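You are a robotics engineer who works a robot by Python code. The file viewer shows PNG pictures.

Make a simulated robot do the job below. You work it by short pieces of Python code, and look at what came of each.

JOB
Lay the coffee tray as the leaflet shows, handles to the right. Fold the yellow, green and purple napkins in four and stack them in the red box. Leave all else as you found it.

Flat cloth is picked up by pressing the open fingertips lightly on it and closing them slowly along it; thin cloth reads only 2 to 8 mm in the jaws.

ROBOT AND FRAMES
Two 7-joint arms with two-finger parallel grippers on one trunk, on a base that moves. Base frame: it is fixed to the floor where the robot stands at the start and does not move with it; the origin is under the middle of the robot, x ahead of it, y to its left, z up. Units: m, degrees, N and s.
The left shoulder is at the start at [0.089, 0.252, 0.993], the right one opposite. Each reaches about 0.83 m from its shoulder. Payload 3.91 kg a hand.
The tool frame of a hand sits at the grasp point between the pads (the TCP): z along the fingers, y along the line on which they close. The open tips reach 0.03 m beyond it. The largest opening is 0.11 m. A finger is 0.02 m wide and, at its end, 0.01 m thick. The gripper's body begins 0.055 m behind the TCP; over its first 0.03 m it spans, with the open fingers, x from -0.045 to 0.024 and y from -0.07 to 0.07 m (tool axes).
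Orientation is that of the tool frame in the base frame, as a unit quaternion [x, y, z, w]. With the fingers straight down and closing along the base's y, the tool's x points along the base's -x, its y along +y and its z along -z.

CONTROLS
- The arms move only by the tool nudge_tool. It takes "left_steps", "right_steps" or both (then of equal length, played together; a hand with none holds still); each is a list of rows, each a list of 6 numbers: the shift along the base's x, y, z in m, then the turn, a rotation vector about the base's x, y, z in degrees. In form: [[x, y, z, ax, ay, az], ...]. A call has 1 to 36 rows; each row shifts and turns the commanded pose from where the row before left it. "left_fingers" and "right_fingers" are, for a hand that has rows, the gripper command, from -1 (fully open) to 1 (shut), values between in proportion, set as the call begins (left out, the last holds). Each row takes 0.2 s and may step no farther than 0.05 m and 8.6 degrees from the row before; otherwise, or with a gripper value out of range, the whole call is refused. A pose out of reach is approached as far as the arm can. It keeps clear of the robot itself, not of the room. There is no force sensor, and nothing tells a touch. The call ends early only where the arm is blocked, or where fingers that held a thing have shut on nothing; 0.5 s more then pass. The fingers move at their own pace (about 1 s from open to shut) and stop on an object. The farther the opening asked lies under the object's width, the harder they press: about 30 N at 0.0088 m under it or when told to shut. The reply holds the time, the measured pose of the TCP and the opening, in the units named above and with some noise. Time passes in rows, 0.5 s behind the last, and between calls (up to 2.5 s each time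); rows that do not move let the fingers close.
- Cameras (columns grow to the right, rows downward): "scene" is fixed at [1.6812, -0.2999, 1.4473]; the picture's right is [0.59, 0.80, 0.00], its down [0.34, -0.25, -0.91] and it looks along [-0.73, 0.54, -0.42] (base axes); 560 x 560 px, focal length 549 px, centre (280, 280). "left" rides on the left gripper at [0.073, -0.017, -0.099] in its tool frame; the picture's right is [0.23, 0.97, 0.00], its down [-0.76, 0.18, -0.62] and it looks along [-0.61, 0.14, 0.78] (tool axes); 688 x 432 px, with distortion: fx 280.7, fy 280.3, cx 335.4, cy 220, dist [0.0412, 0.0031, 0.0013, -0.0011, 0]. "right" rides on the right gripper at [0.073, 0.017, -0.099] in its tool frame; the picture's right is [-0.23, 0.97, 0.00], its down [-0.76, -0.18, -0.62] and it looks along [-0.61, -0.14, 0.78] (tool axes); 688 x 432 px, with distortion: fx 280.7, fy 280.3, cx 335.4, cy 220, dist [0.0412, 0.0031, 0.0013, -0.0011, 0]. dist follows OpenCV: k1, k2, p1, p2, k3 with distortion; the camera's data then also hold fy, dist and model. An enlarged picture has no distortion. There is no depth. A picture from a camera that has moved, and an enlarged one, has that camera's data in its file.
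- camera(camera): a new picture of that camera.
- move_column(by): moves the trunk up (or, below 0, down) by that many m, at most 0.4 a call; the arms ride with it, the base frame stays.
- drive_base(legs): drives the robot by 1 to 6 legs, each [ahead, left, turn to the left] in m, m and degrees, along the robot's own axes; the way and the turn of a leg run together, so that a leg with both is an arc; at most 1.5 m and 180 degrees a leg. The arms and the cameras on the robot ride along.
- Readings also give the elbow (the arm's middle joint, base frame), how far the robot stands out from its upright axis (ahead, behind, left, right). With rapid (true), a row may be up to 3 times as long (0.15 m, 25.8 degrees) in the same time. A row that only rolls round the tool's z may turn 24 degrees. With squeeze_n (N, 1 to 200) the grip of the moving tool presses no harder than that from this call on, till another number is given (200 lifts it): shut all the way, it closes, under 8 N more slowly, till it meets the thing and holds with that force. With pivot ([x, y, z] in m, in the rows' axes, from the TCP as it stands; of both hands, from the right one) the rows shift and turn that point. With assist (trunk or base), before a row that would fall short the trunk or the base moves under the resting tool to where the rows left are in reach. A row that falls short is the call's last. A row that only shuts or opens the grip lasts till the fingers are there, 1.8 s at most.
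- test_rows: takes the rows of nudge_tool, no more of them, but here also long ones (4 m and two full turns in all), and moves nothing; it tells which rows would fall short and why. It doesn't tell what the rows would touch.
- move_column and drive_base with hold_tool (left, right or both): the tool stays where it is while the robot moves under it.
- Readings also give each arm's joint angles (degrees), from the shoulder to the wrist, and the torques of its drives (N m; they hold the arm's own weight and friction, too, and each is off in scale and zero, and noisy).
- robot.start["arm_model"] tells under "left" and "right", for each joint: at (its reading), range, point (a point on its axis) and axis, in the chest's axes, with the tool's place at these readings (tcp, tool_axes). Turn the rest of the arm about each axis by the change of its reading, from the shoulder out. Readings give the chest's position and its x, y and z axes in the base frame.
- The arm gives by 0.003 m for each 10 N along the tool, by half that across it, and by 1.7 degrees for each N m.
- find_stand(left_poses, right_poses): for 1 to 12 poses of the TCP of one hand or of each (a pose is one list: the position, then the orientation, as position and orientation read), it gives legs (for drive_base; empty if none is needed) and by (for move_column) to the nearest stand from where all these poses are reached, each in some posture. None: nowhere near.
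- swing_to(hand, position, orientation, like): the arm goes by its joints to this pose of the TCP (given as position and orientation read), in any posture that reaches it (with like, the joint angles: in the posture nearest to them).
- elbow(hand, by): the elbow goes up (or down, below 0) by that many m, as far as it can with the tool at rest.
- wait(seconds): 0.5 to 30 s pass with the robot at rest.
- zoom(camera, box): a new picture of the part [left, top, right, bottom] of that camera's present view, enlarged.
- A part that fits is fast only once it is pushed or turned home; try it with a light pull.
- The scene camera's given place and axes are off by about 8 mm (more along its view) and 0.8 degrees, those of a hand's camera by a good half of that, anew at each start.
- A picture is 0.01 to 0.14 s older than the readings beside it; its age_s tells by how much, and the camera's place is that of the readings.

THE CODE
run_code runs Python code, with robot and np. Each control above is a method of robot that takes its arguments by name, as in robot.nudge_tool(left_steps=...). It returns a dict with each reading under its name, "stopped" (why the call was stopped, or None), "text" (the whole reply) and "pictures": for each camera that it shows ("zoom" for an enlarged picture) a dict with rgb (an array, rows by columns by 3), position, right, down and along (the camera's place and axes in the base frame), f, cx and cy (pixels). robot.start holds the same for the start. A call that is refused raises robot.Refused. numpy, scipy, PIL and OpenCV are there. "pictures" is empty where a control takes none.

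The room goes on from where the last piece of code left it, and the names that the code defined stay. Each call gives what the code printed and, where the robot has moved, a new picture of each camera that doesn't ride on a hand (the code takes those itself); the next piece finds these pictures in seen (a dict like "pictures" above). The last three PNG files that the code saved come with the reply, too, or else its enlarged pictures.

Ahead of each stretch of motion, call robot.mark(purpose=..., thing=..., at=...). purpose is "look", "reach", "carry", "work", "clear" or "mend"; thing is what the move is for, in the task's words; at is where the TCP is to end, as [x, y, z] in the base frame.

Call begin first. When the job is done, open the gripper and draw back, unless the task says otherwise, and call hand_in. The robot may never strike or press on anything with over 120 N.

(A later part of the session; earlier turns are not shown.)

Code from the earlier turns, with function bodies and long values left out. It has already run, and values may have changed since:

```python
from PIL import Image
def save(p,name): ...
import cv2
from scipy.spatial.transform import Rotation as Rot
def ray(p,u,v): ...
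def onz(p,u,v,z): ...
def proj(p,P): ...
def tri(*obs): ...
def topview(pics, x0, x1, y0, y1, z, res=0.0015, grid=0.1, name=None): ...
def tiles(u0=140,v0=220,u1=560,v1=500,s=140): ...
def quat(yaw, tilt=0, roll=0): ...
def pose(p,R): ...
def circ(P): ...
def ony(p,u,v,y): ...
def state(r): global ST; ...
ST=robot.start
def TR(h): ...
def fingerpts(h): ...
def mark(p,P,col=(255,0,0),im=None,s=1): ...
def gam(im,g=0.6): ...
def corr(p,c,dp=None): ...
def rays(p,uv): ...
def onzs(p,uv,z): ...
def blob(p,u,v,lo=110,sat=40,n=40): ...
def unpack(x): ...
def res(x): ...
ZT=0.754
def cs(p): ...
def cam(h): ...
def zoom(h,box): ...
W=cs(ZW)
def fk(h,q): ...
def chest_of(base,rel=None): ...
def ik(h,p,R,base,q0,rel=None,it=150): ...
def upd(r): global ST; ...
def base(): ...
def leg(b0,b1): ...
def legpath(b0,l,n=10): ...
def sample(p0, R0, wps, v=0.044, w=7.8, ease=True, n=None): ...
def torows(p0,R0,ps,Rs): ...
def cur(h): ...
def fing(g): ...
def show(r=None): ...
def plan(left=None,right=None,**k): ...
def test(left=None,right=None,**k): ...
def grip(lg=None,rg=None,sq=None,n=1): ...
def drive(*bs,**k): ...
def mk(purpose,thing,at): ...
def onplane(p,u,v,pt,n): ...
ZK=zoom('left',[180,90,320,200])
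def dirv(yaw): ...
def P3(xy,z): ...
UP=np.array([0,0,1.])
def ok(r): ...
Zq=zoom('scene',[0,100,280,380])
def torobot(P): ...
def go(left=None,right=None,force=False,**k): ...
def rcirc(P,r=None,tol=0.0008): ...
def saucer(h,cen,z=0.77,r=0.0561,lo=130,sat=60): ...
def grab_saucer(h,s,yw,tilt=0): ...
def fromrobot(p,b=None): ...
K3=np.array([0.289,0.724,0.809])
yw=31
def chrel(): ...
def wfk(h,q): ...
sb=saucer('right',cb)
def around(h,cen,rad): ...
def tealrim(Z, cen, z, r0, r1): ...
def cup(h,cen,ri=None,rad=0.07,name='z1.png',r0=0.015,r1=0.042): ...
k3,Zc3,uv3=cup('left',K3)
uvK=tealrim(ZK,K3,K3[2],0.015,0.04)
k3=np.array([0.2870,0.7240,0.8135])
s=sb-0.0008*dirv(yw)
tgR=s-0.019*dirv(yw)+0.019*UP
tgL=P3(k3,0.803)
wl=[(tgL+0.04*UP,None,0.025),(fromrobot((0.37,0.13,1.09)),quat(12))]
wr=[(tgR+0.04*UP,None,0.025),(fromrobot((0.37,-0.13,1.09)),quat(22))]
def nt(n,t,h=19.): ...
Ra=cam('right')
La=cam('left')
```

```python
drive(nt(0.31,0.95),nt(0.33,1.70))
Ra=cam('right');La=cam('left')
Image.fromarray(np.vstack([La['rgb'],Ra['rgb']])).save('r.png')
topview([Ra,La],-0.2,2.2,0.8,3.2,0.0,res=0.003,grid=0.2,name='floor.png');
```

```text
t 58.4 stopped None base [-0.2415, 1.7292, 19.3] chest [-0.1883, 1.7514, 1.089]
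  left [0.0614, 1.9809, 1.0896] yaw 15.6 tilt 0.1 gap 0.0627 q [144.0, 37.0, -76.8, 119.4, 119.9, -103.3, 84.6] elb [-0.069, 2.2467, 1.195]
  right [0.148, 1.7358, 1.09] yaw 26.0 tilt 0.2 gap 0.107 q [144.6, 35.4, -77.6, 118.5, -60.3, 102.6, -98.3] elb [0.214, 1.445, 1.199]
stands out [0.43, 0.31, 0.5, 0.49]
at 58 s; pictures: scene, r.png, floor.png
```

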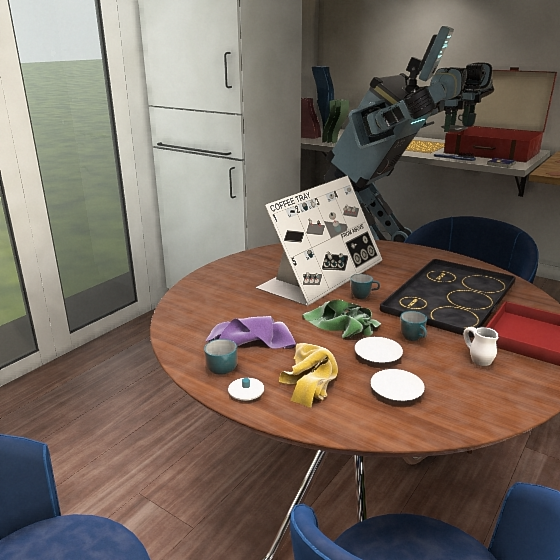

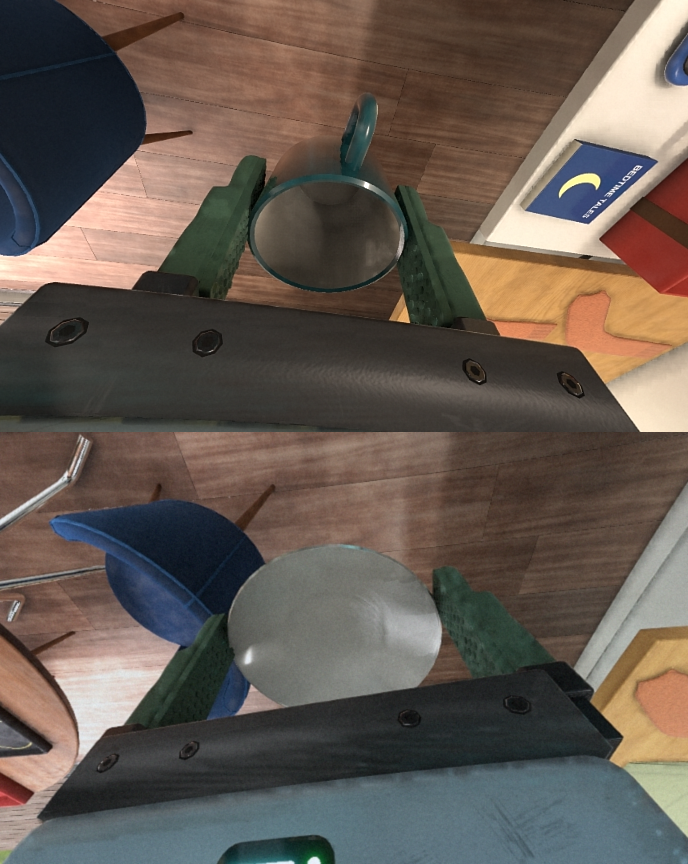

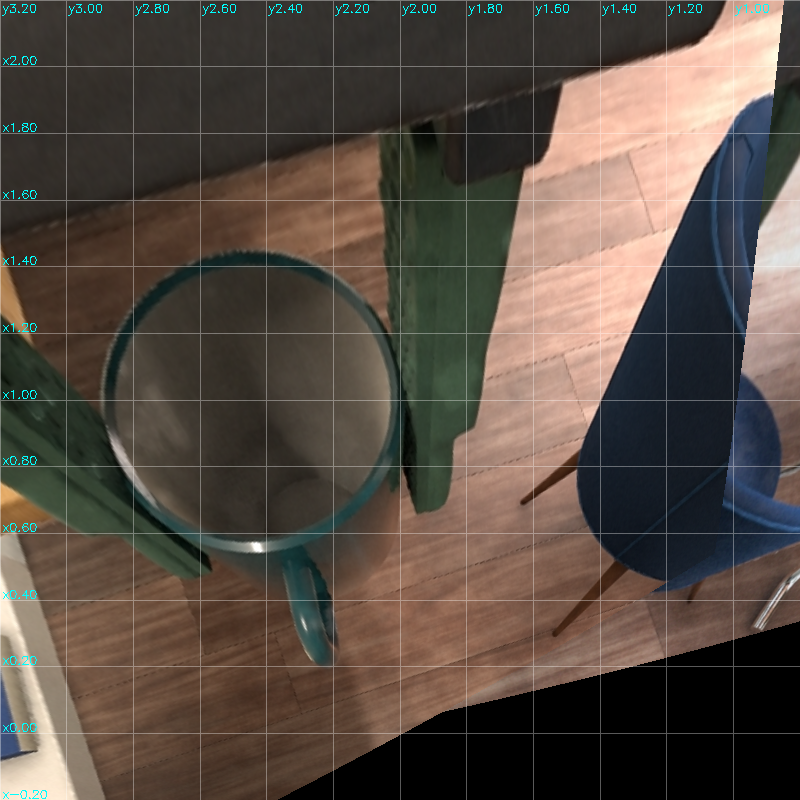

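```python
def tont(P): return np.array([P[0]*0.946+P[1]*0.326,-P[0]*0.326+P[1]*0.946,P[2]]).round(3)
print(tont(P3(base(),0)))
for z in (0.74,0.77,0.80):
    print(z,'R',[tont(onz(Ra,u,v,z)) for u,v in[(638,197),(592,262)]],'L',[tont(onz(La,u,v,z)) for u,v in[(402,295),(391,318),(452,240),(620,10),(485,243)]],'S',tont(onz(W,464,110,z)))
for z in (0.7,0.74): print([tont(onz(La,u,v,z)) for u,v in[(0,178),(25,215),(30,250)]])
print([tont(onz(La,u,v,0)) for u,v in[(183,15),(191,133)]])
```

```text
[0.335 1.715 0.   ]
0.74 R [array([0.99 , 2.123, 0.74 ]), array([1.164, 2.121, 0.74 ])] L [array([1.19, 2.11, 0.74]), array([1.294, 2.112, 0.74 ]), array([0.99 , 2.155, 0.74 ]), array([0.599, 2.189, 0.74 ]), array([0.987, 2.227, 0.74 ])] S [0.923 2.315 0.74 ]
0.77 R [array([0.966, 2.088, 0.77 ]), array([1.129, 2.087, 0.77 ])] L [array([1.152, 2.092, 0.77 ]), array([1.249, 2.093, 0.77 ]), array([0.965, 2.134, 0.77 ]), array([0.601, 2.166, 0.77 ]), array([0.962, 2.201, 0.77 ])] S [0.946 2.182 0.77 ]
0.8 R [array([0.942, 2.054, 0.8  ]), array([1.093, 2.053, 0.8  ])] L [array([1.113, 2.073, 0.8  ]), array([1.203, 2.075, 0.8  ]), array([0.941, 2.113, 0.8  ]), array([0.603, 2.142, 0.8  ]), array([0.938, 2.175, 0.8  ])] S [0.97  2.049 0.8  ]
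[array([1.008, 1.283, 0.7  ]), array([1.096, 1.282, 0.7  ]), array([1.203, 1.245, 0.7  ])]
[array([0.976, 1.33 , 0.74 ]), array([1.057, 1.329, 0.74 ]), array([1.155, 1.295, 0.74 ])]
[array([0.781, 1.362, 0.   ]), array([1.192, 1.32 , 0.   ])]
at 58 s; pictures: none, as the robot has not moved
```

```python
drive(nt(1.33,1.725),nt(1.73,1.325,-71))
Ra=cam('right');La=cam('left')
Image.fromarray(np.vstack([La['rgb'],Ra['rgb']])).save('r.png')
topview([Ra,La],0.6,3.2,-0.6,2.0,0.0,res=0.003,grid=0.2,name='floor.png');
```

```text
t 67.6 stopped None base [1.1983, 1.8047, -71.6] chest [1.2171, 1.7518, 1.089]
  left [1.4444, 1.5001, 1.0896] yaw -74.9 tilt 0.1 gap 0.0627 q [144.0, 37.0, -76.8, 119.4, 119.9, -103.3, 84.6] elb [1.712, 1.628, 1.1949]
  right [1.1987, 1.4153, 1.0896] yaw -64.5 tilt 0.1 gap 0.107 q [144.6, 35.4, -77.6, 118.5, -60.3, 102.6, -98.3] elb [0.9079, 1.353, 1.1991]
stands out [0.43, 0.31, 0.5, 0.49]
at 68 s; pictures: scene, r.png, floor.png
```

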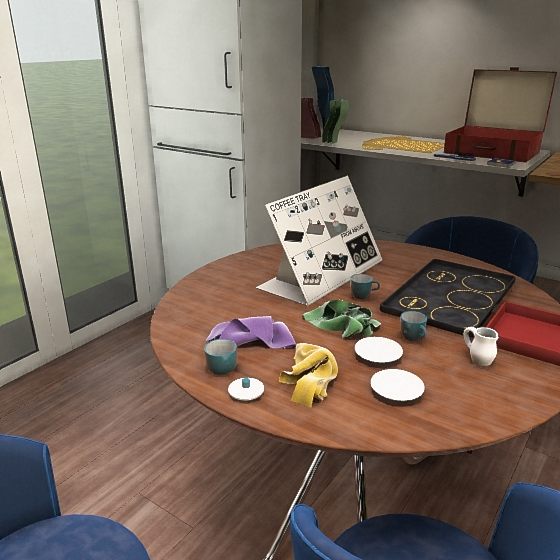

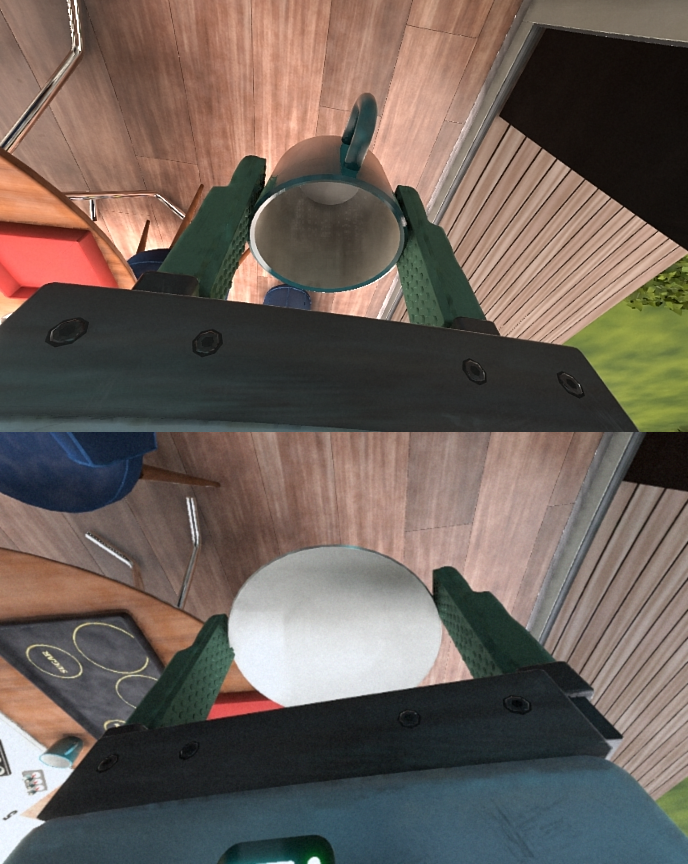

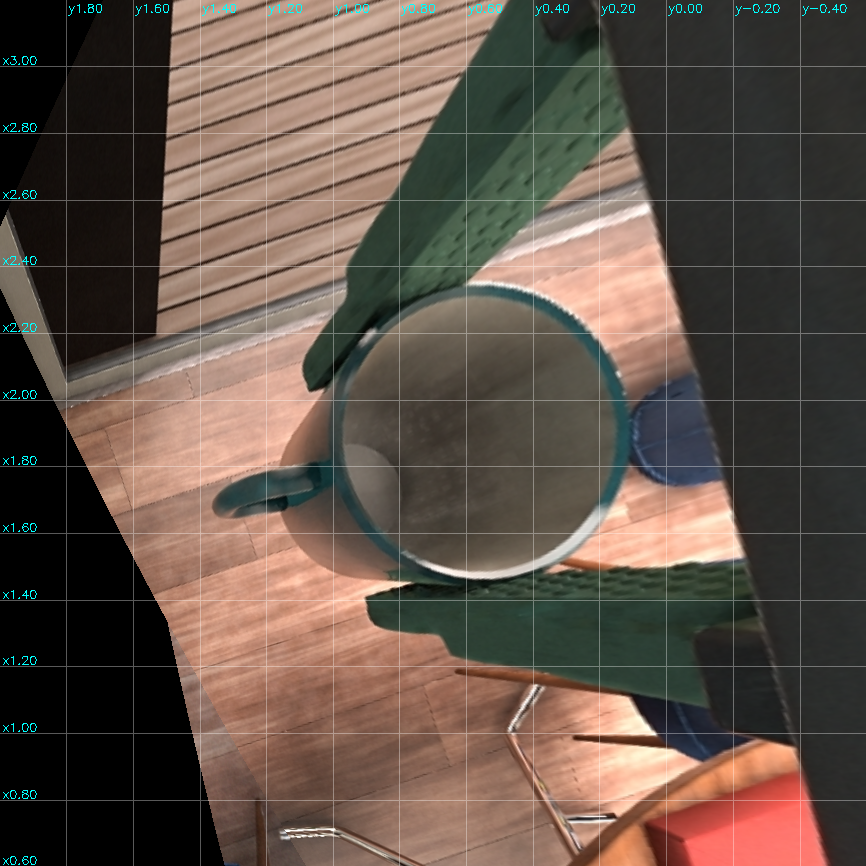

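```python
Zj=zoom('scene',[455,315,515,375]); Zb=zoom('scene',[195,330,275,410]); Ztr=zoom('scene',[375,225,525,375]); Zk1=zoom('scene',[390,300,440,350]); Zk2=zoom('scene',[340,262,390,312])
Image.fromarray(np.vstack([np.hstack([Zj['rgb'],Zb['rgb']]),np.hstack([Zk1['rgb'],Zk2['rgb']])])).save('z1.png')
def rings(Z,cens,z,rs):
    g=Z['rgb'].astype(int); m=(g[...,0]>120)&(g[...,1]>100)&(g[...,0]-g[...,2]>45)&(g[...,1]-g[...,2]>35)&(g[...,0]-g[...,1]<45)
    v,u=np.nonzero(m); P=onzs(Z,np.c_[u,v],z); out=[]
    for c,r in zip(cens,rs):
        d=np.linalg.norm(P[:,:2]-np.array(c)[:2],axis=1); Q=P[np.abs(d-r)<0.012]
        try: f=rcirc(Q[::max(1,len(Q)//400)],r,tol=0.002)
        except Exception: f=None
        out.append(f); print('ring',f)
    return out
cens=[(0.72,1.015),(0.79,0.805),(0.91,0.83),(0.87,0.95),(0.83,1.07)]; rs=[0.042,0.036,0.06,0.06,0.06]
rings(Ztr,cens,0.759,rs)
Zr=zoom('right',[0,160,200,320]); save(Zr,'z2.png'); rings(Zr,cens,0.759,rs)
Zl2=zoom('left',[0,200,170,320]); save(Zl2,'z3.png')
# torso front
bq=np.array([0.3379,0.1286,55.7])
for u,v in((207,510),(395,262),(272,460)):
    for y in(-0.17,0.0):
        P=onplane(Zq,u,v,fromrobot((0,y,0),bq),dirv(bq[2]+90)); print((u,v),y,Rot.from_euler('z',-bq[2],degrees=True).apply(P-P3(bq,0)).round(3))
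```

```text
ring (array([0.7194, 1.0108]), np.float64(0.041833040104242256), np.float64(0.0006096122592266394), 151)
ring (array([0.7894, 0.8035]), np.float64(0.03570328364517431), np.float64(0.0006721128117954929), 99)
ring (array([0.9113, 0.826 ]), np.float64(0.05980094385604853), np.float64(0.0005494063898936918), 173)
ring (array([0.8704, 0.9468]), np.float64(0.05974334875738753), np.float64(0.0006141690289448754), 309)
ring (array([0.8297, 1.0675]), np.float64(0.059705250573695336), np.float64(0.00058584048096346), 305)
ring (array([0.7283, 1.0068]), np.float64(0.04189823389793517), np.float64(0.0002793285701030464), 24)
ring None
ring None
ring None
ring (array([0.8395, 1.0633]), np.float64(0.06014299317963236), np.float64(0.0004501258302607608), 175)
(207, 510) -0.17 [-0.003 -0.17   0.721]
(207, 510) 0.0 [-0.06   0.     0.615]
(395, 262) -0.17 [ 0.25  -0.17   1.041]
(395, 262) 0.0 [ 0.229 -0.     0.981]
(272, 460) -0.17 [ 0.085 -0.17   0.789]
(272, 460) 0.0 [ 0.04  -0.     0.694]
at 68 s; pictures: z1.png, z2.png, z3.png
```

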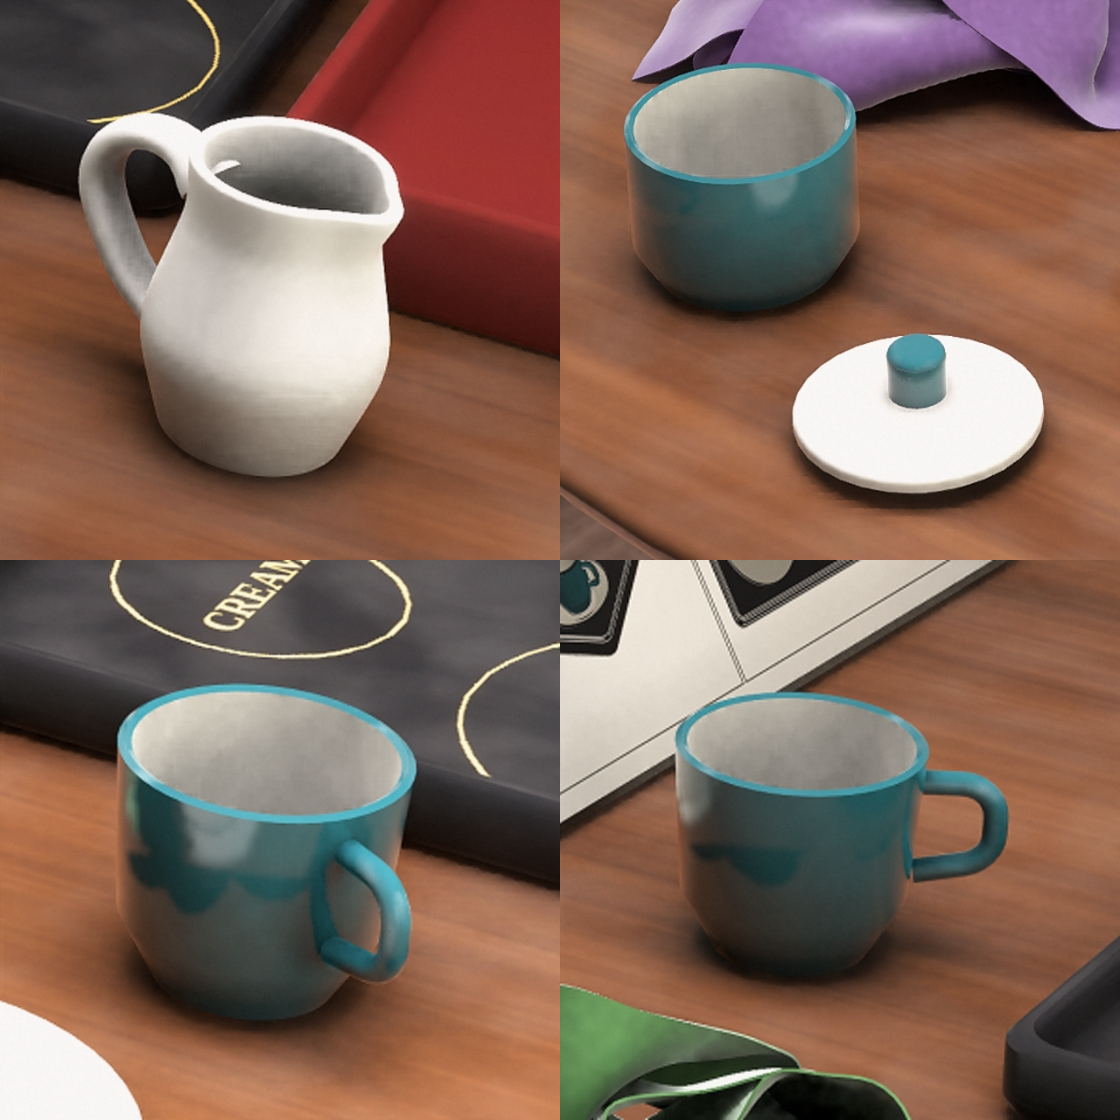

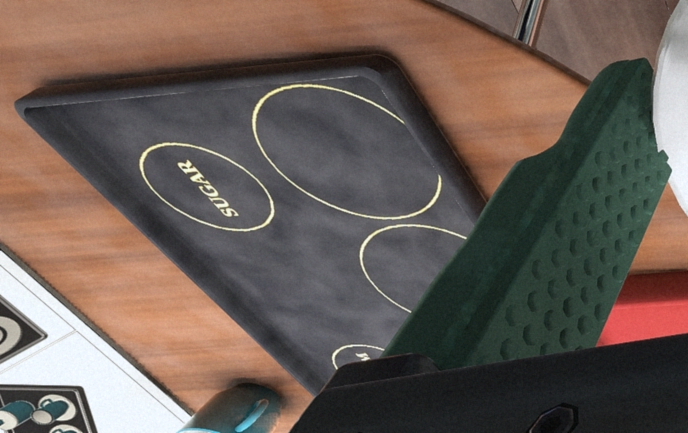

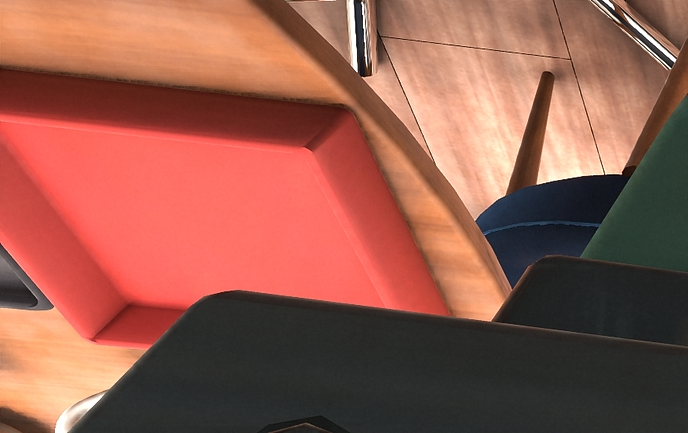

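```python
def ang(d): return float(np.degrees(np.arctan2(d[1],d[0])))
jb=circ(onzs(Zj,[(165,430),(200,462),(270,477),(325,465),(343,447)],ZT)); print('jug base',jb)
for z in (0.83,0.835,0.84): print(z,circ(onzs(Zj,[(190,155),(215,125),(270,116),(330,130),(250,207),(205,182)],z)),onz(Zj,402,207,z),onz(Zj,150,122,z),ang(onz(Zj,150,122,z)-onz(Zj,402,207,z)))
print('bowl base',circ(onzs(Zb,[(100,290),(130,306),(180,312),(235,302),(265,280)],ZT)))
for z in (0.81,0.815,0.82): print(z,circ(onzs(Zb,[(64,125),(100,82),(180,63),(260,76),(296,115),(260,163),(180,184),(100,168)],z)))
for z in (0.762,0.766): print('lid',z,circ(onzs(Zb,[(232,420),(280,355),(400,338),(484,405),(440,468),(360,487),(280,472)],z)))
for z in (0.782,0.787): print('knob',z,circ(onzs(Zb,[(327,355),(357,335),(386,353),(357,374)],z)))
K1,_,_=cup('scene',np.array([0.91,0.665,0.8135]),name='z1.png') if False else (None,0,0)
for Z,c,hp in((Zk1,(0.905,0.667),[(345,290),(405,350)]),(Zk2,(0.66,0.72),[(365,220),(445,250)])):
    uv=tealrim(Z,c,0.8135,0.012,0.045); f=rcirc(onzs(Z,uv,0.8135),tol=.0006); print('cup',f,[ang(onz(Z,*h,z)-P3(f[0],0)) for h,z in zip(hp,(0.803,0.795))])
print('box',[onz(Zl2,u,v,z).round(3) for u,v,z in[(352,107,.79),(310,149,.758),(130,303,.758),(92,341,.79)]])
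Zx=cs(robot.zoom(camera='scene',box=[460,280,560,380])['pictures']['zoom']); save(Zx,'z1.png')
qL=ST['left_joint angles'];qR=ST['right_joint angles']
F1=np.array([1.35,0.885,180.])
def chk(h,nm,p,yw,tl=0,b=None,rel=None,roll=0):
    q0=[112,35,-80,100,95,-95,100] if h=='left' else [112,35,-80,100,-95,95,-100]
    q,err,el=ik(h,p,quat(yw,tl,roll),F1 if b is None else b,q0,rel); print(h,nm,yw,tl,q.round(),'err %.4f'%err,el.round(2))
chk('left','bowl',(.75,.212,.80),218,30); chk('left','sugar',(.72,1.01,.805),145,30);chk('left','sugar',(.72,1.01,.805),150,40)
chk('left','lid',(.855,.205,.78),225,30); chk('left','lid on',(.72,1.01,.85),145,30)
for yw in(20,200): chk('left','jug',(1.075,.715,.80),yw); chk('right','jug',(1.075,.715,.80),yw)
for yw in(108,288): chk('left','cream',(.79,.80,.805),yw); chk('right','cream',(.79,.80,.805),yw)
chk('right','s3',(.836,1.05,.795),108);chk('right','s3',(.824,1.086,.795),288)
chk('left','s2',(.876,.928,.795),108);chk('left','s1',(.917,.807,.795),108)
chk('left','cup s2',(.87,.947,.81),108);chk('left','cup s3',(.83,1.0675,.81),108);chk('left','K2',(.66,.72,.80),233)
```

```text
jug base (array([1.0793, 0.7083]), np.float64(0.021265237719853176), np.float64(0.0005818325286034742))
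0.83 (array([1.0808, 0.7056]), np.float64(0.024484563503698795), np.float64(0.0006128167769323031)) [1.1071 0.71   0.83  ] [1.0463 0.6967 0.83  ] -167.68798333205524
0.835 (array([1.0856, 0.6974]), np.float64(0.02428724512489629), np.float64(0.0006078781545663742)) [1.1117 0.7019 0.835 ] [1.0513 0.6887 0.835 ] -167.6879833320554
0.84 (array([1.0904, 0.6893]), np.float64(0.024089926746054795), np.float64(0.0006029395322003574)) [1.1163 0.6937 0.84  ] [1.0564 0.6807 0.84  ] -167.6879833320553
bowl base (array([0.742 , 0.2126]), np.float64(0.03025686684447607), np.float64(0.0003427348029943458))
0.81 (array([0.7483, 0.2109]), np.float64(0.03658824099895269), np.float64(0.0005792180433493091))
0.815 (array([0.7555, 0.2069]), np.float64(0.036302588591180615), np.float64(0.0005746959612762939))
0.82 (array([0.7628, 0.2029]), np.float64(0.03601693618341889), np.float64(0.0005701738792032729))
lid 0.762 (array([0.8543, 0.2079]), np.float64(0.038346919577253155), np.float64(0.00040298486104611543))
lid 0.766 (array([0.8591, 0.2049]), np.float64(0.03812411256971632), np.float64(0.000400643399151442))
knob 0.782 (array([0.8545, 0.2075]), np.float64(0.00948009096024604), np.float64(0.0006280806221419578))
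knob 0.787 (array([0.8606, 0.2037]), np.float64(0.00940917815269707), np.float64(0.0006233824646651862))
cup (array([0.9131, 0.6571]), np.float64(0.02875196715693673), np.float64(0.00022894040578372256), 87) [-9.409187291204491, -3.7546851190903636]
cup (array([0.6703, 0.7164]), np.float64(0.02862782712094625), np.float64(0.00026920283898112444), 84) [54.37468774431914, 53.11021899737503]
box [array([1.188, 1.075, 0.79 ]), array([1.15 , 0.989, 0.758]), array([1.048, 0.786, 0.758]), array([1.051, 0.793, 0.79 ])]
left bowl 218 30 [103.  66. -84.  58.  71. -52.  38.] err 0.0002 [1.12 0.34 1.03]
left sugar 145 30 [109.  -4. -91.  60.  62. -58.  36.] err 0.0001 [0.95 0.69 1.01]
left sugar 150 40 [109.  -1. -95.  69.  48. -53.  55.] err 0.0001 [0.95 0.67 1.  ]
left lid 225 30 [100.  83. -90.  82.  63. -50.  58.] err 0.0001 [1.21 0.31 1.05]
left lid on 145 30 [113.  -3. -89.  63.  65. -63.  36.] err 0.0000 [0.95 0.69 1.03]
left jug 20 0 [  22.  -21.  -11.  142.  -53. -113.  164.] err 0.1396 [1.29 0.76 0.77]
right jug 20 0 [  92.  -18.  -87.   95. -117.  104.   88.] err 0.0000 [1.01 1.01 0.93]
left jug 200 0 [100.  49. -93. 142.  67. -92. 120.] err 0.0444 [1.05 0.41 0.99]
right jug 200 0 [ 104.  -18.  -95.   95. -106.   92.  -87.] err 0.0001 [0.98 1.01 0.99]
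left cream 108 0 [110.  22. -88.  83.  80. -87. -10.] err 0.0000 [0.96 0.54 1.02]
right cream 108 0 [ 108.   -9.  -84.   53. -105.   89.  -46.] err 0.0001 [0.96 1.06 1.01]
left cream 288 0 [109.  21. -86.  83.  79. -88. 170.] err 0.0003 [0.96 0.54 1.01]
right cream 288 0 [ 117.   -7. -100.   60.  -90.   78. -170.] err 0.1778 [0.95 1.07 1.05]
right s3 108 0 [ 103.   36.  -82.  100. -105.   90.  -45.] err 0.0002 [1.   1.31 0.99]
right s3 288 0 [ 130.   36. -119.  102.  -90.   64. -170.] err 0.1899 [1.   1.32 1.11]
left s2 108 0 [109.   7. -92.  88.  78. -87.  10.] err 0.0000 [0.95 0.63 1.01]
left s1 108 0 [108.  28. -91. 112.  76. -88.  13.] err 0.0000 [0.97 0.5  1.01]
left cup s2 108 0 [111.   3. -91.  84.  80. -88.   9.] err 0.0000 [0.95 0.65 1.02]
left cup s3 108 0 [111. -21. -90.  40.  81. -86.  -7.] err 0.0398 [0.98 0.78 1.03]
left K2 233 0 [111.  10. -85.  37.  81. -84.  80.] err 0.0001 [0.95 0.61 1.02]
at 68 s; pictures: z1.png
```

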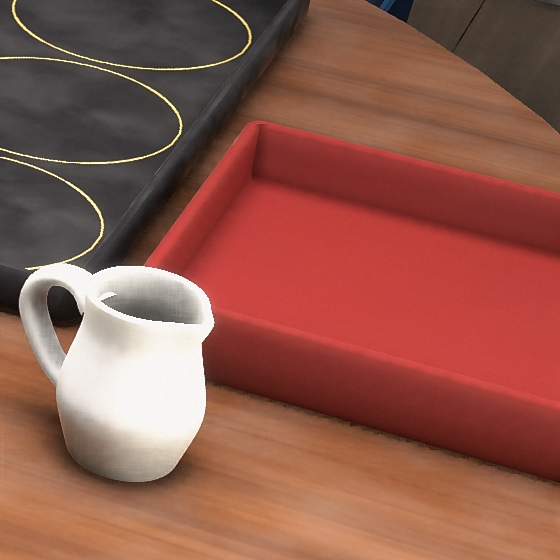

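```python
F0=np.array([1.435,0.895,-180.])
mk('carry','cup',(1.10,0.35,0.803))
drive(np.array([1.39,1.33,-115.]),F0)
Ra=cam('right');La=cam('left')
Image.fromarray(np.vstack([La['rgb'],Ra['rgb']])).save('r.png')
CHREL=chrel()
```

```text
t 74.6 stopped None base [1.4391, 0.8966, 179.5] chest [1.3838, 0.8968, 1.0891]
  left [1.071, 0.7656, 1.0895] yaw -184.1 tilt 0.2 gap 0.0627 q [144.0, 37.0, -76.8, 119.4, 119.9, -103.3, 84.6] elb [1.104, 0.471, 1.1951]
  right [1.0723, 1.0255, 1.0896] yaw -173.8 tilt 0.1 gap 0.1069 q [144.5, 35.4, -77.6, 118.5, -60.3, 102.6, -98.3] elb [1.109, 1.32, 1.1991]
stands out [0.43, 0.31, 0.5, 0.49]
at 75 s; pictures: scene, r.png
```

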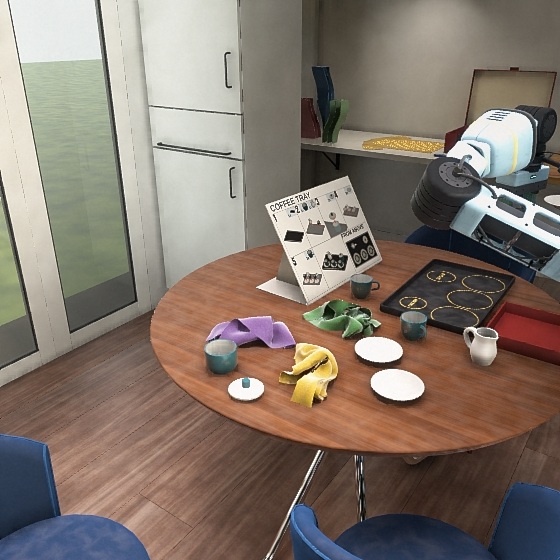

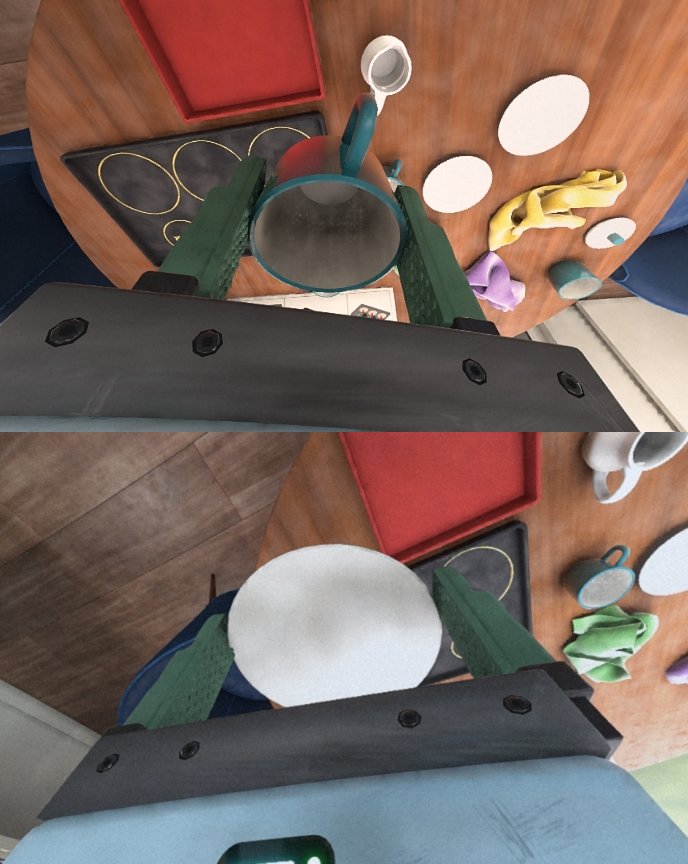

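```python
LF=La;RF=Ra
Zj2=zoom('left',[330,20,450,125]); Zt2=zoom('left',[50,90,340,270]); 
Image.fromarray(np.vstack([Zj2['rgb'],gam(Zt2['rgb'],.7)])).save('z1.png')
rings(Zt2,cens,0.759,rs)
topview([Ra,La],0.6,1.3,0.55,1.25,0.76,res=0.0008,grid=0.05,name='top.png');
```

```text
ring (array([0.7277, 1.0277]), np.float64(0.019974670530373828), np.float64(0.0010634056194125925), 9)
ring None
ring None
ring (array([0.8828, 0.9416]), np.float64(0.056565247922601855), np.float64(0.00025480730569582576), 4)
ring (array([0.8397, 1.0611]), np.float64(0.059496564817083084), np.float64(0.0006683871740124998), 248)
at 75 s; pictures: z1.png, top.png
```

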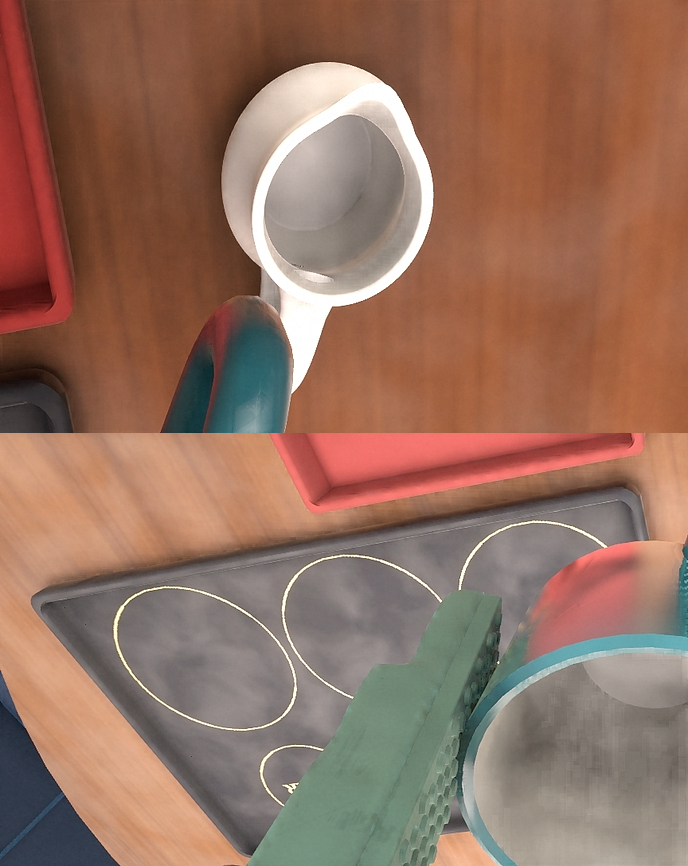

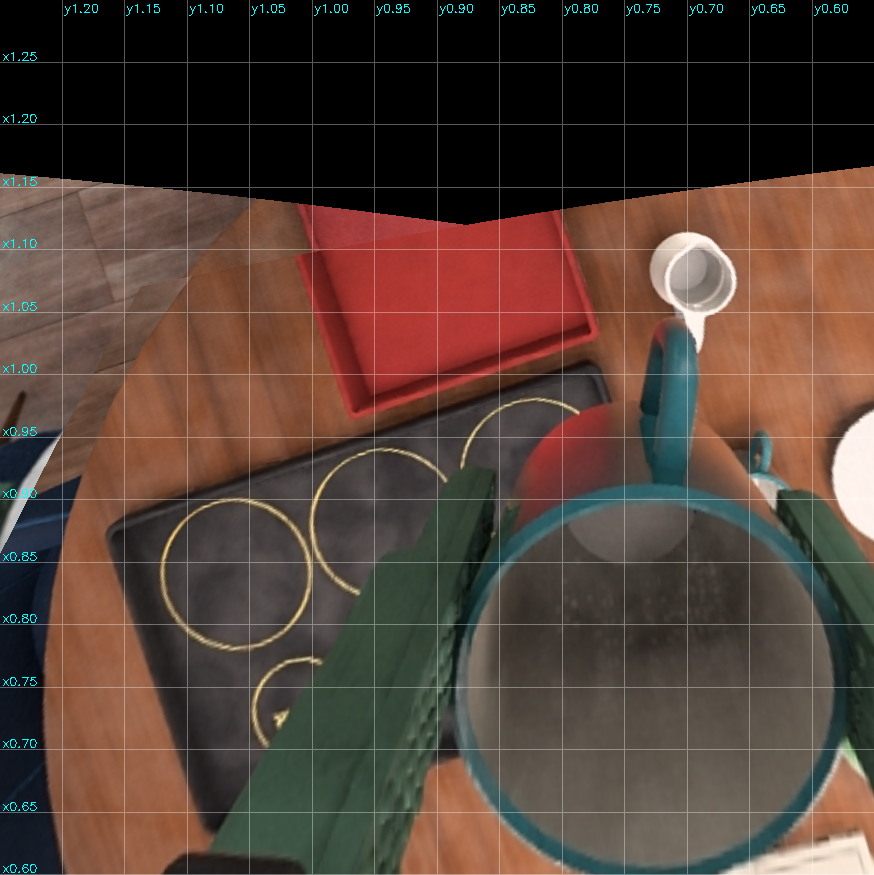

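```python
K3s=np.array([1.10,0.35,0.8045])
mk('carry','cup',K3s)
go(left=[((1.075,0.52,0.97),quat(198)),(K3s+0.04*UP,quat(215)),(K3s,None,0.013)])
mk('clear','cup',K3s+0.06*UP)
grip(lg=0.085)
J=np.array([1.083,0.704,0.83])
mk('reach','cream jug',P3(J,0.80))
go(left=[(K3s+0.06*UP,None,0.035),((1.04,0.55,0.89),quat(200)),(P3(J,0.895)+0.02*dirv(192),quat(192))],lg=0.095)
L4=cam('left');Zj3=around('left',P3(J,0.81),0.07)
Image.fromarray(np.vstack([L4['rgb'],Zj3['rgb']])).save('l.png')
```

```text
t 78.1 stopped None base [1.439, 0.8963, 179.5] chest [1.3836, 0.8963, 1.0889]
  left [1.0998, 0.3491, 0.804] yaw -144.8 tilt 0.2 gap 0.0627 q [115.5, 101.0, -100.3, 112.8, 84.6, -74.8, 48.2] elb [1.395, 0.3121, 1.0771]
  right [1.0722, 1.025, 1.0898] yaw -173.8 tilt 0.1 gap 0.1069 q [144.6, 35.4, -77.6, 118.5, -60.3, 102.6, -98.3] elb [1.109, 1.32, 1.1991]
gaps 0.0846 0.1069 None
t 81.8 stopped None base [1.439, 0.8963, 179.5] chest [1.3836, 0.8962, 1.0881]
  left [1.0639, 0.7002, 0.8949] yaw -168.1 tilt 0.5 gap 0.0947 q [124.2, 52.8, -91.7, 134.4, 91.4, -89.2, 94.2] elb [1.1361, 0.4001, 1.0879]
  right [1.0722, 1.025, 1.0898] yaw -173.8 tilt 0.1 gap 0.1069 q [144.6, 35.4, -77.4, 118.4, -60.2, 102.8, -98.3] elb [1.1089, 1.3201, 1.1981]
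at 82 s; pictures: scene, l.png
```

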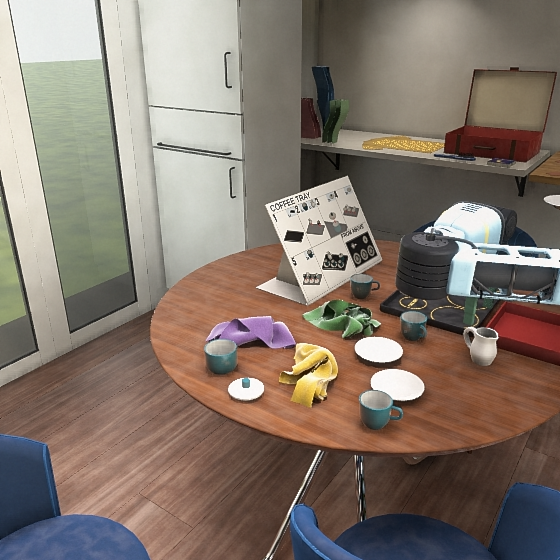

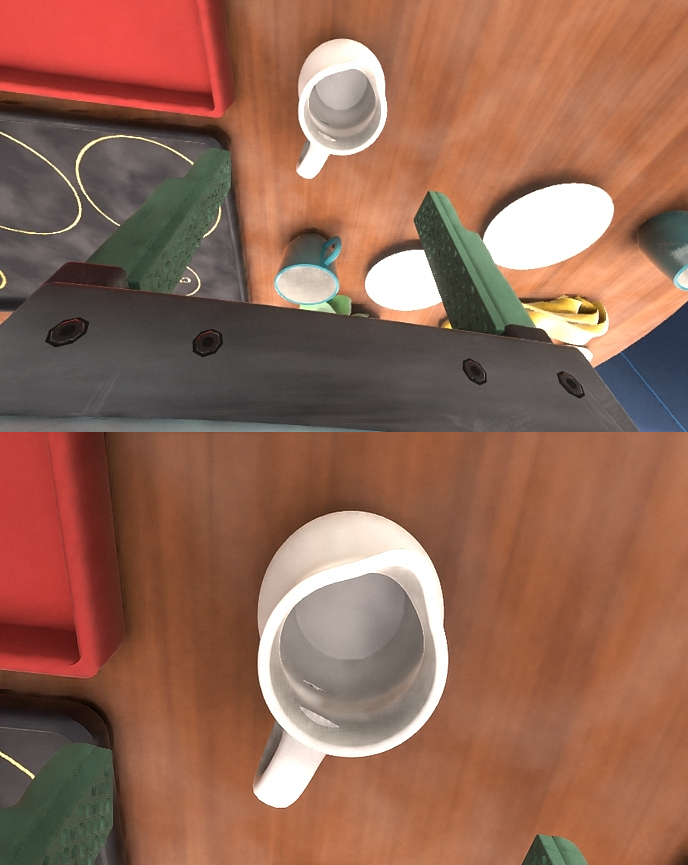

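```python
r3=[(258,223),(270,278),(300,310),(350,325),(400,312),(435,275),(448,228),(270,180)]
r2=[(253,222),(268,275),(300,300),(340,306),(390,288),(422,245),(434,195),(268,165)]
for z in (0.825,0.83,0.835,0.84): print(z,circ(onzs(Zj3,r3,z)),circ(onzs(Zj2,r2,z)))
z=0.832
c=P3(circ(onzs(Zj3,r3,z))[0],z); print(ang(onz(Zj3,275,365,z-.002)-c),ang(c-onz(Zj3,403,118,z)))
for z in (0.78,0.785): print('belly',circ(onzs(Zj3,[(258,190),(275,125),(310,90),(355,79),(400,93),(432,130)],z)))
Zt3=zoom('left',[0,100,260,310]); rings(Zt3,[(0.92,0.82),(0.88,0.94),(0.80,0.80)],0.761,[0.06,0.06,0.036])
```

```text
0.825 (array([1.0867, 0.7039]), np.float64(0.02445418185839477), np.float64(8.32816816186486e-05)) (array([1.0858, 0.7021]), np.float64(0.02412243745444107), np.float64(0.00022912851093401208))
0.83 (array([1.0882, 0.7048]), np.float64(0.023682123357541645), np.float64(8.065234277464706e-05)) (array([1.0866, 0.7032]), np.float64(0.023781220482914558), np.float64(0.00022588743976368375))
0.835 (array([1.0896, 0.7056]), np.float64(0.022910064856701395), np.float64(7.80230039305921e-05)) (array([1.0874, 0.7042]), np.float64(0.023440003511423065), np.float64(0.0002226463685933775))
0.84 (array([1.0911, 0.7064]), np.float64(0.022138006355840262), np.float64(7.539366508654164e-05)) (array([1.0883, 0.7053]), np.float64(0.02309878653990206), np.float64(0.0002194052974230797))
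174.23218188561358 -177.65632496364302
belly (array([1.0871, 0.7036]), np.float64(0.029116803117766436), np.float64(0.00017699919324801403))
belly (array([1.0883, 0.7042]), np.float64(0.028400945265573425), np.float64(0.00017264753891933998))
ring (array([0.946 , 0.8522]), np.float64(0.021571581373879947), np.float64(0.0013261823583127382), 29)
ring None
ring None
at 82 s; pictures: 199_zoom.png
```

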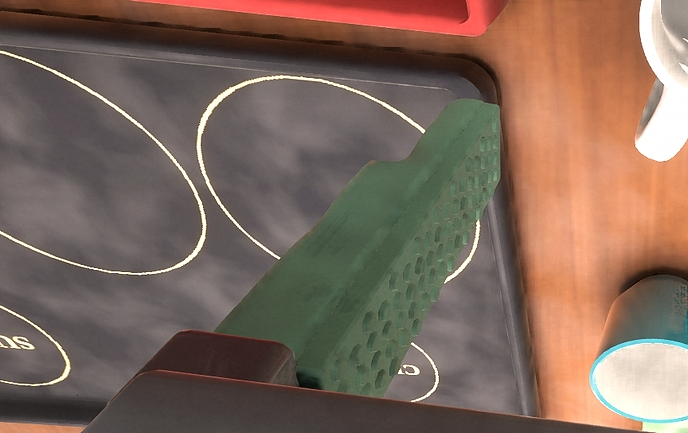

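```python
J=np.array([1.088,0.7046,0.829])
print(ang(onz(Zj3,304,311,0.828)-J),ang(onz(Zj3,275,365,0.822)-J))
jy=179; TA=108.7
tg=P3(J,0.794)
go(left=[(P3(J,0.85),quat(jy),0.03),(tg,None,0.02)],lg=0.082)
grip(lg=0.0); assert 0.05<ST['left_finger_gap']<0.065
La=cam('left')
CR=np.array([0.799,0.797,0.762])
mk('carry','cream jug',P3(CR,0.802))
go(left=[(tg+np.array([-0.012,0,0.07]),None,0.03),((0.96,0.77,0.89),quat(150)),(P3(CR,0.85),quat(TA))])
L5=cam('left'); Image.fromarray(np.vstack([La['rgb'],L5['rgb']])).save('l.png')
Zs=zoom('scene',[375,250,455,330]);Image.fromarray(mark(Zs,fingerpts('left'))).save('z1.png')
```

```text
172.06601723771502 175.43496805122015
t 83.3 stopped None base [1.4389, 0.8963, 179.5] chest [1.3839, 0.8961, 1.0898]
  left [1.0876, 0.704, 0.794] yaw -181.0 tilt 0.2 gap 0.0818 q [112.0, 51.8, -100.9, 135.7, 72.7, -81.7, 85.4] elb [1.1359, 0.4042, 1.0371]
  right [1.0722, 1.0251, 1.0896] yaw -173.8 tilt 0.1 gap 0.1069 q [144.4, 35.4, -77.6, 118.6, -60.4, 102.6, -98.3] elb [1.1089, 1.3202, 1.1989]
gaps 0.0573 0.1069 None
t 87.8 stopped None base [1.439, 0.8963, 179.5] chest [1.3838, 0.896, 1.0899]
  left [0.799, 0.7966, 0.8496] yaw -251.4 tilt 0.2 gap 0.0571 q [118.0, 14.0, -91.7, 59.3, 88.7, -86.1, -25.5] elb [1.0341, 0.5961, 1.0598]
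  right [1.0722, 1.0249, 1.0898] yaw -173.7 tilt 0.1 gap 0.1069 q [144.4, 35.4, -77.6, 118.6, -60.4, 102.6, -98.3] elb [1.1089, 1.3202, 1.1989]
at 88 s; pictures: scene, l.png, z1.png
```

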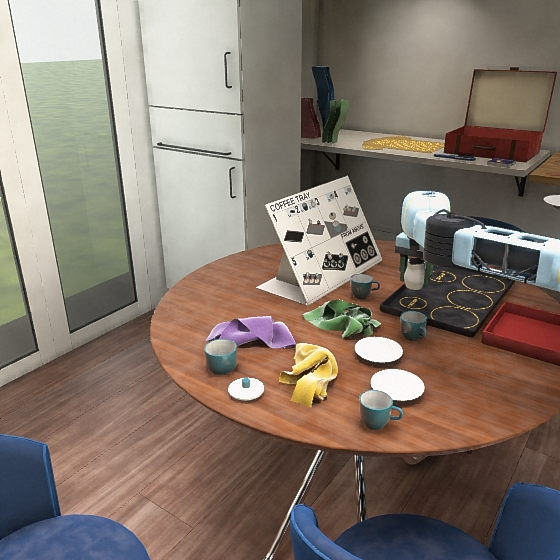

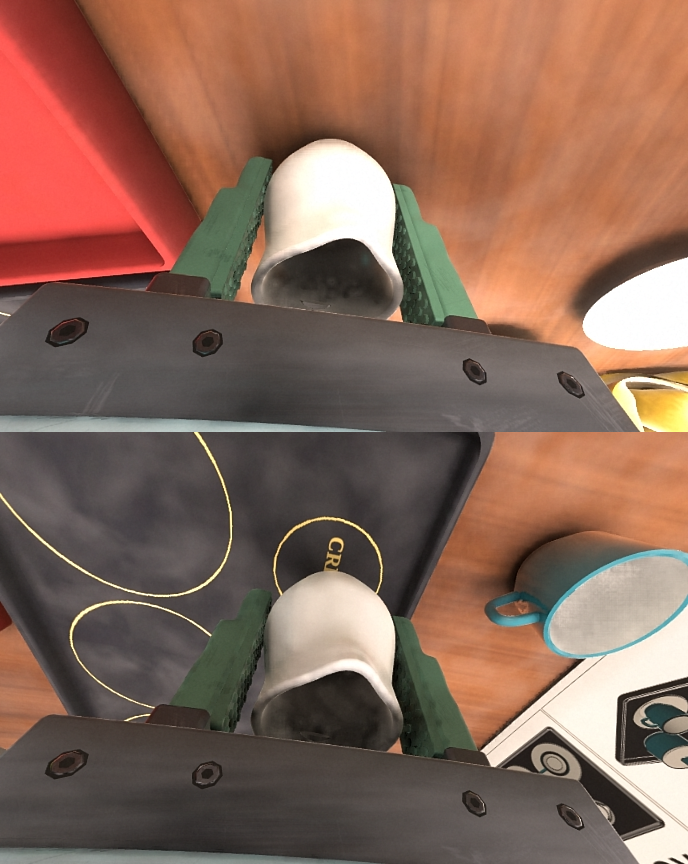

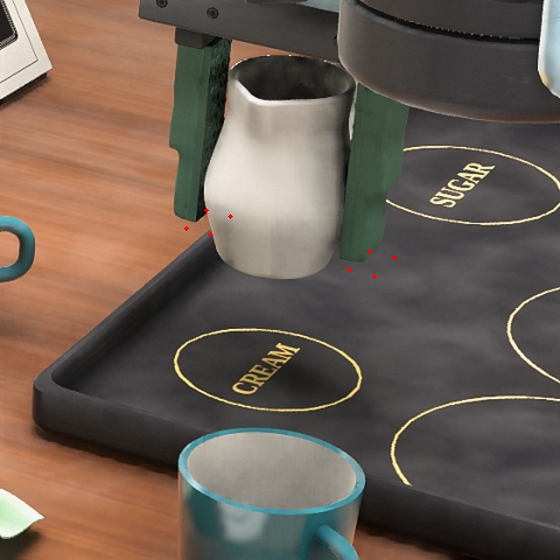

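```python
def ring(p,cen,r,z=0.762,band=0.016,fitz=True):
    g=p['rgb'].astype(np.float32); Y=(g[...,0]+g[...,1])/2
    top=cv2.morphologyEx(Y,cv2.MORPH_TOPHAT,np.ones((11,11),np.uint8)); bg=Y-top
    m=(top>60)&(bg<130)&(Y-g[...,2]>15)&(np.abs(g[...,0]-g[...,1])<50)
    v,u=np.nonzero(m); uv=np.c_[u,v]; P=onzs(p,uv,z)
    k=np.abs(np.linalg.norm(P[:,:2]-np.array(cen)[:2],axis=1)-r)<band; uv=uv[k]; uv=uv[::max(1,len(uv)//500)]
    f=rcirc(onzs(p,uv,z),r,tol=0.0015); o=p['position']; z2=o[2]-(o[2]-z)*r/f[1]
    f2=rcirc(onzs(p,uv,z2),r,tol=0.0015); print('ring',f,'-> z %.4f'%z2,f2[0])
    return P3(f2[0],z2) if fitz else P3(f[0],z)
for z in (0.758,0.762):
    print(z); ring(Ztr,(0.79,0.80),0.0357,z);ring(Ztr,(0.91,0.826),0.0597,z)
print('L5'); ring(L5,CR,0.0357); ring(L5,(0.92,0.82),0.0597); ring(L5,(0.88,0.94),0.0597)
print('L4'); ring(Zt3,(0.92,0.82),0.0597); ring(Zt3,(0.88,0.94),0.0597); ring(Zt2,(0.84,1.06),0.0597)
```

```text
0.758
ring (array([0.7882, 0.8049]), np.float64(0.03584362908997079), np.float64(0.0006684937326053558), 384) -> z 0.7608 [0.7917 0.8005]
ring (array([0.9102, 0.8276]), np.float64(0.05985838834899098), np.float64(0.0006219738478391138), 477) -> z 0.7598 [0.9122 0.8246]
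0.762
ring (array([0.7933, 0.7985]), np.float64(0.03564210660096003), np.float64(0.0006560885407137209), 380) -> z 0.7609 [0.7919 0.8003]
ring (array([0.9146, 0.8211]), np.float64(0.059517833713849645), np.float64(0.0006162663916820297), 476) -> z 0.7599 [0.9122 0.8245]
L5
ring (array([0.7997, 0.7996]), np.float64(0.03503445568426886), np.float64(0.0004899488153085049), 588) -> z 0.7586 [0.799  0.8009]
ring (array([0.9191, 0.8214]), np.float64(0.05849115131633398), np.float64(0.0005511332636624573), 554) -> z 0.7584 [0.9208 0.8232]
ring (array([0.8793, 0.9393]), np.float64(0.0582321938851554), np.float64(0.0006282739483189556), 674) -> z 0.7576 [0.8804 0.9445]
L4
ring (array([0.9248, 0.8202]), np.float64(0.05846068837668948), np.float64(0.0005926049666433631), 446) -> z 0.7573 [0.9204 0.8221]
ring (array([0.8857, 0.9379]), np.float64(0.05799486357114041), np.float64(0.0006594666585323393), 560) -> z 0.7555 [0.8784 0.944 ]
ring (array([0.8419, 1.0593]), np.float64(0.05887854729646297), np.float64(0.0006637071350073896), 521) -> z 0.7562 [0.8377 1.0632]
at 88 s; pictures: none, as the robot has not moved
```

```python
pl=np.array([0.799,0.801,0.799])
go(left=[(pl+0.012*UP,quat(TA+2.5),0.02),(pl,None,0.008)],quiet=True); print(ST['left_position'])
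mk('clear','cream jug',pl+0.09*UP)
grip(lg=0.08)
go(left=[(pl+0.07*UP,None,0.035),((0.86,0.70,0.91),quat(140,10)),((0.93,0.45,0.91),quat(200,25))],lg=0.1)
L6=cam('left'); save(L6,'l.png')
Zs=zoom('scene',[375,250,455,330]);save(Zs,'z1.png')
```

```text
[0.7987, 0.8005, 0.7991]
gaps 0.0802 0.1069 None
t 93.0 stopped None base [1.4389, 0.8963, 179.5] chest [1.3841, 0.896, 1.0904]
  left [0.9304, 0.4495, 0.9103] yaw -160.1 tilt 25.1 gap 0.1002 q [118.4, 80.1, -86.6, 115.0, 68.9, -76.8, 57.7] elb [1.2739, 0.323, 1.0781]
  right [1.0723, 1.0251, 1.0898] yaw -173.8 tilt 0.1 gap 0.1069 q [144.3, 35.4, -77.6, 118.6, -60.5, 102.5, -98.3] elb [1.1089, 1.3202, 1.1989]
at 93 s; pictures: scene, l.png, z1.png
```

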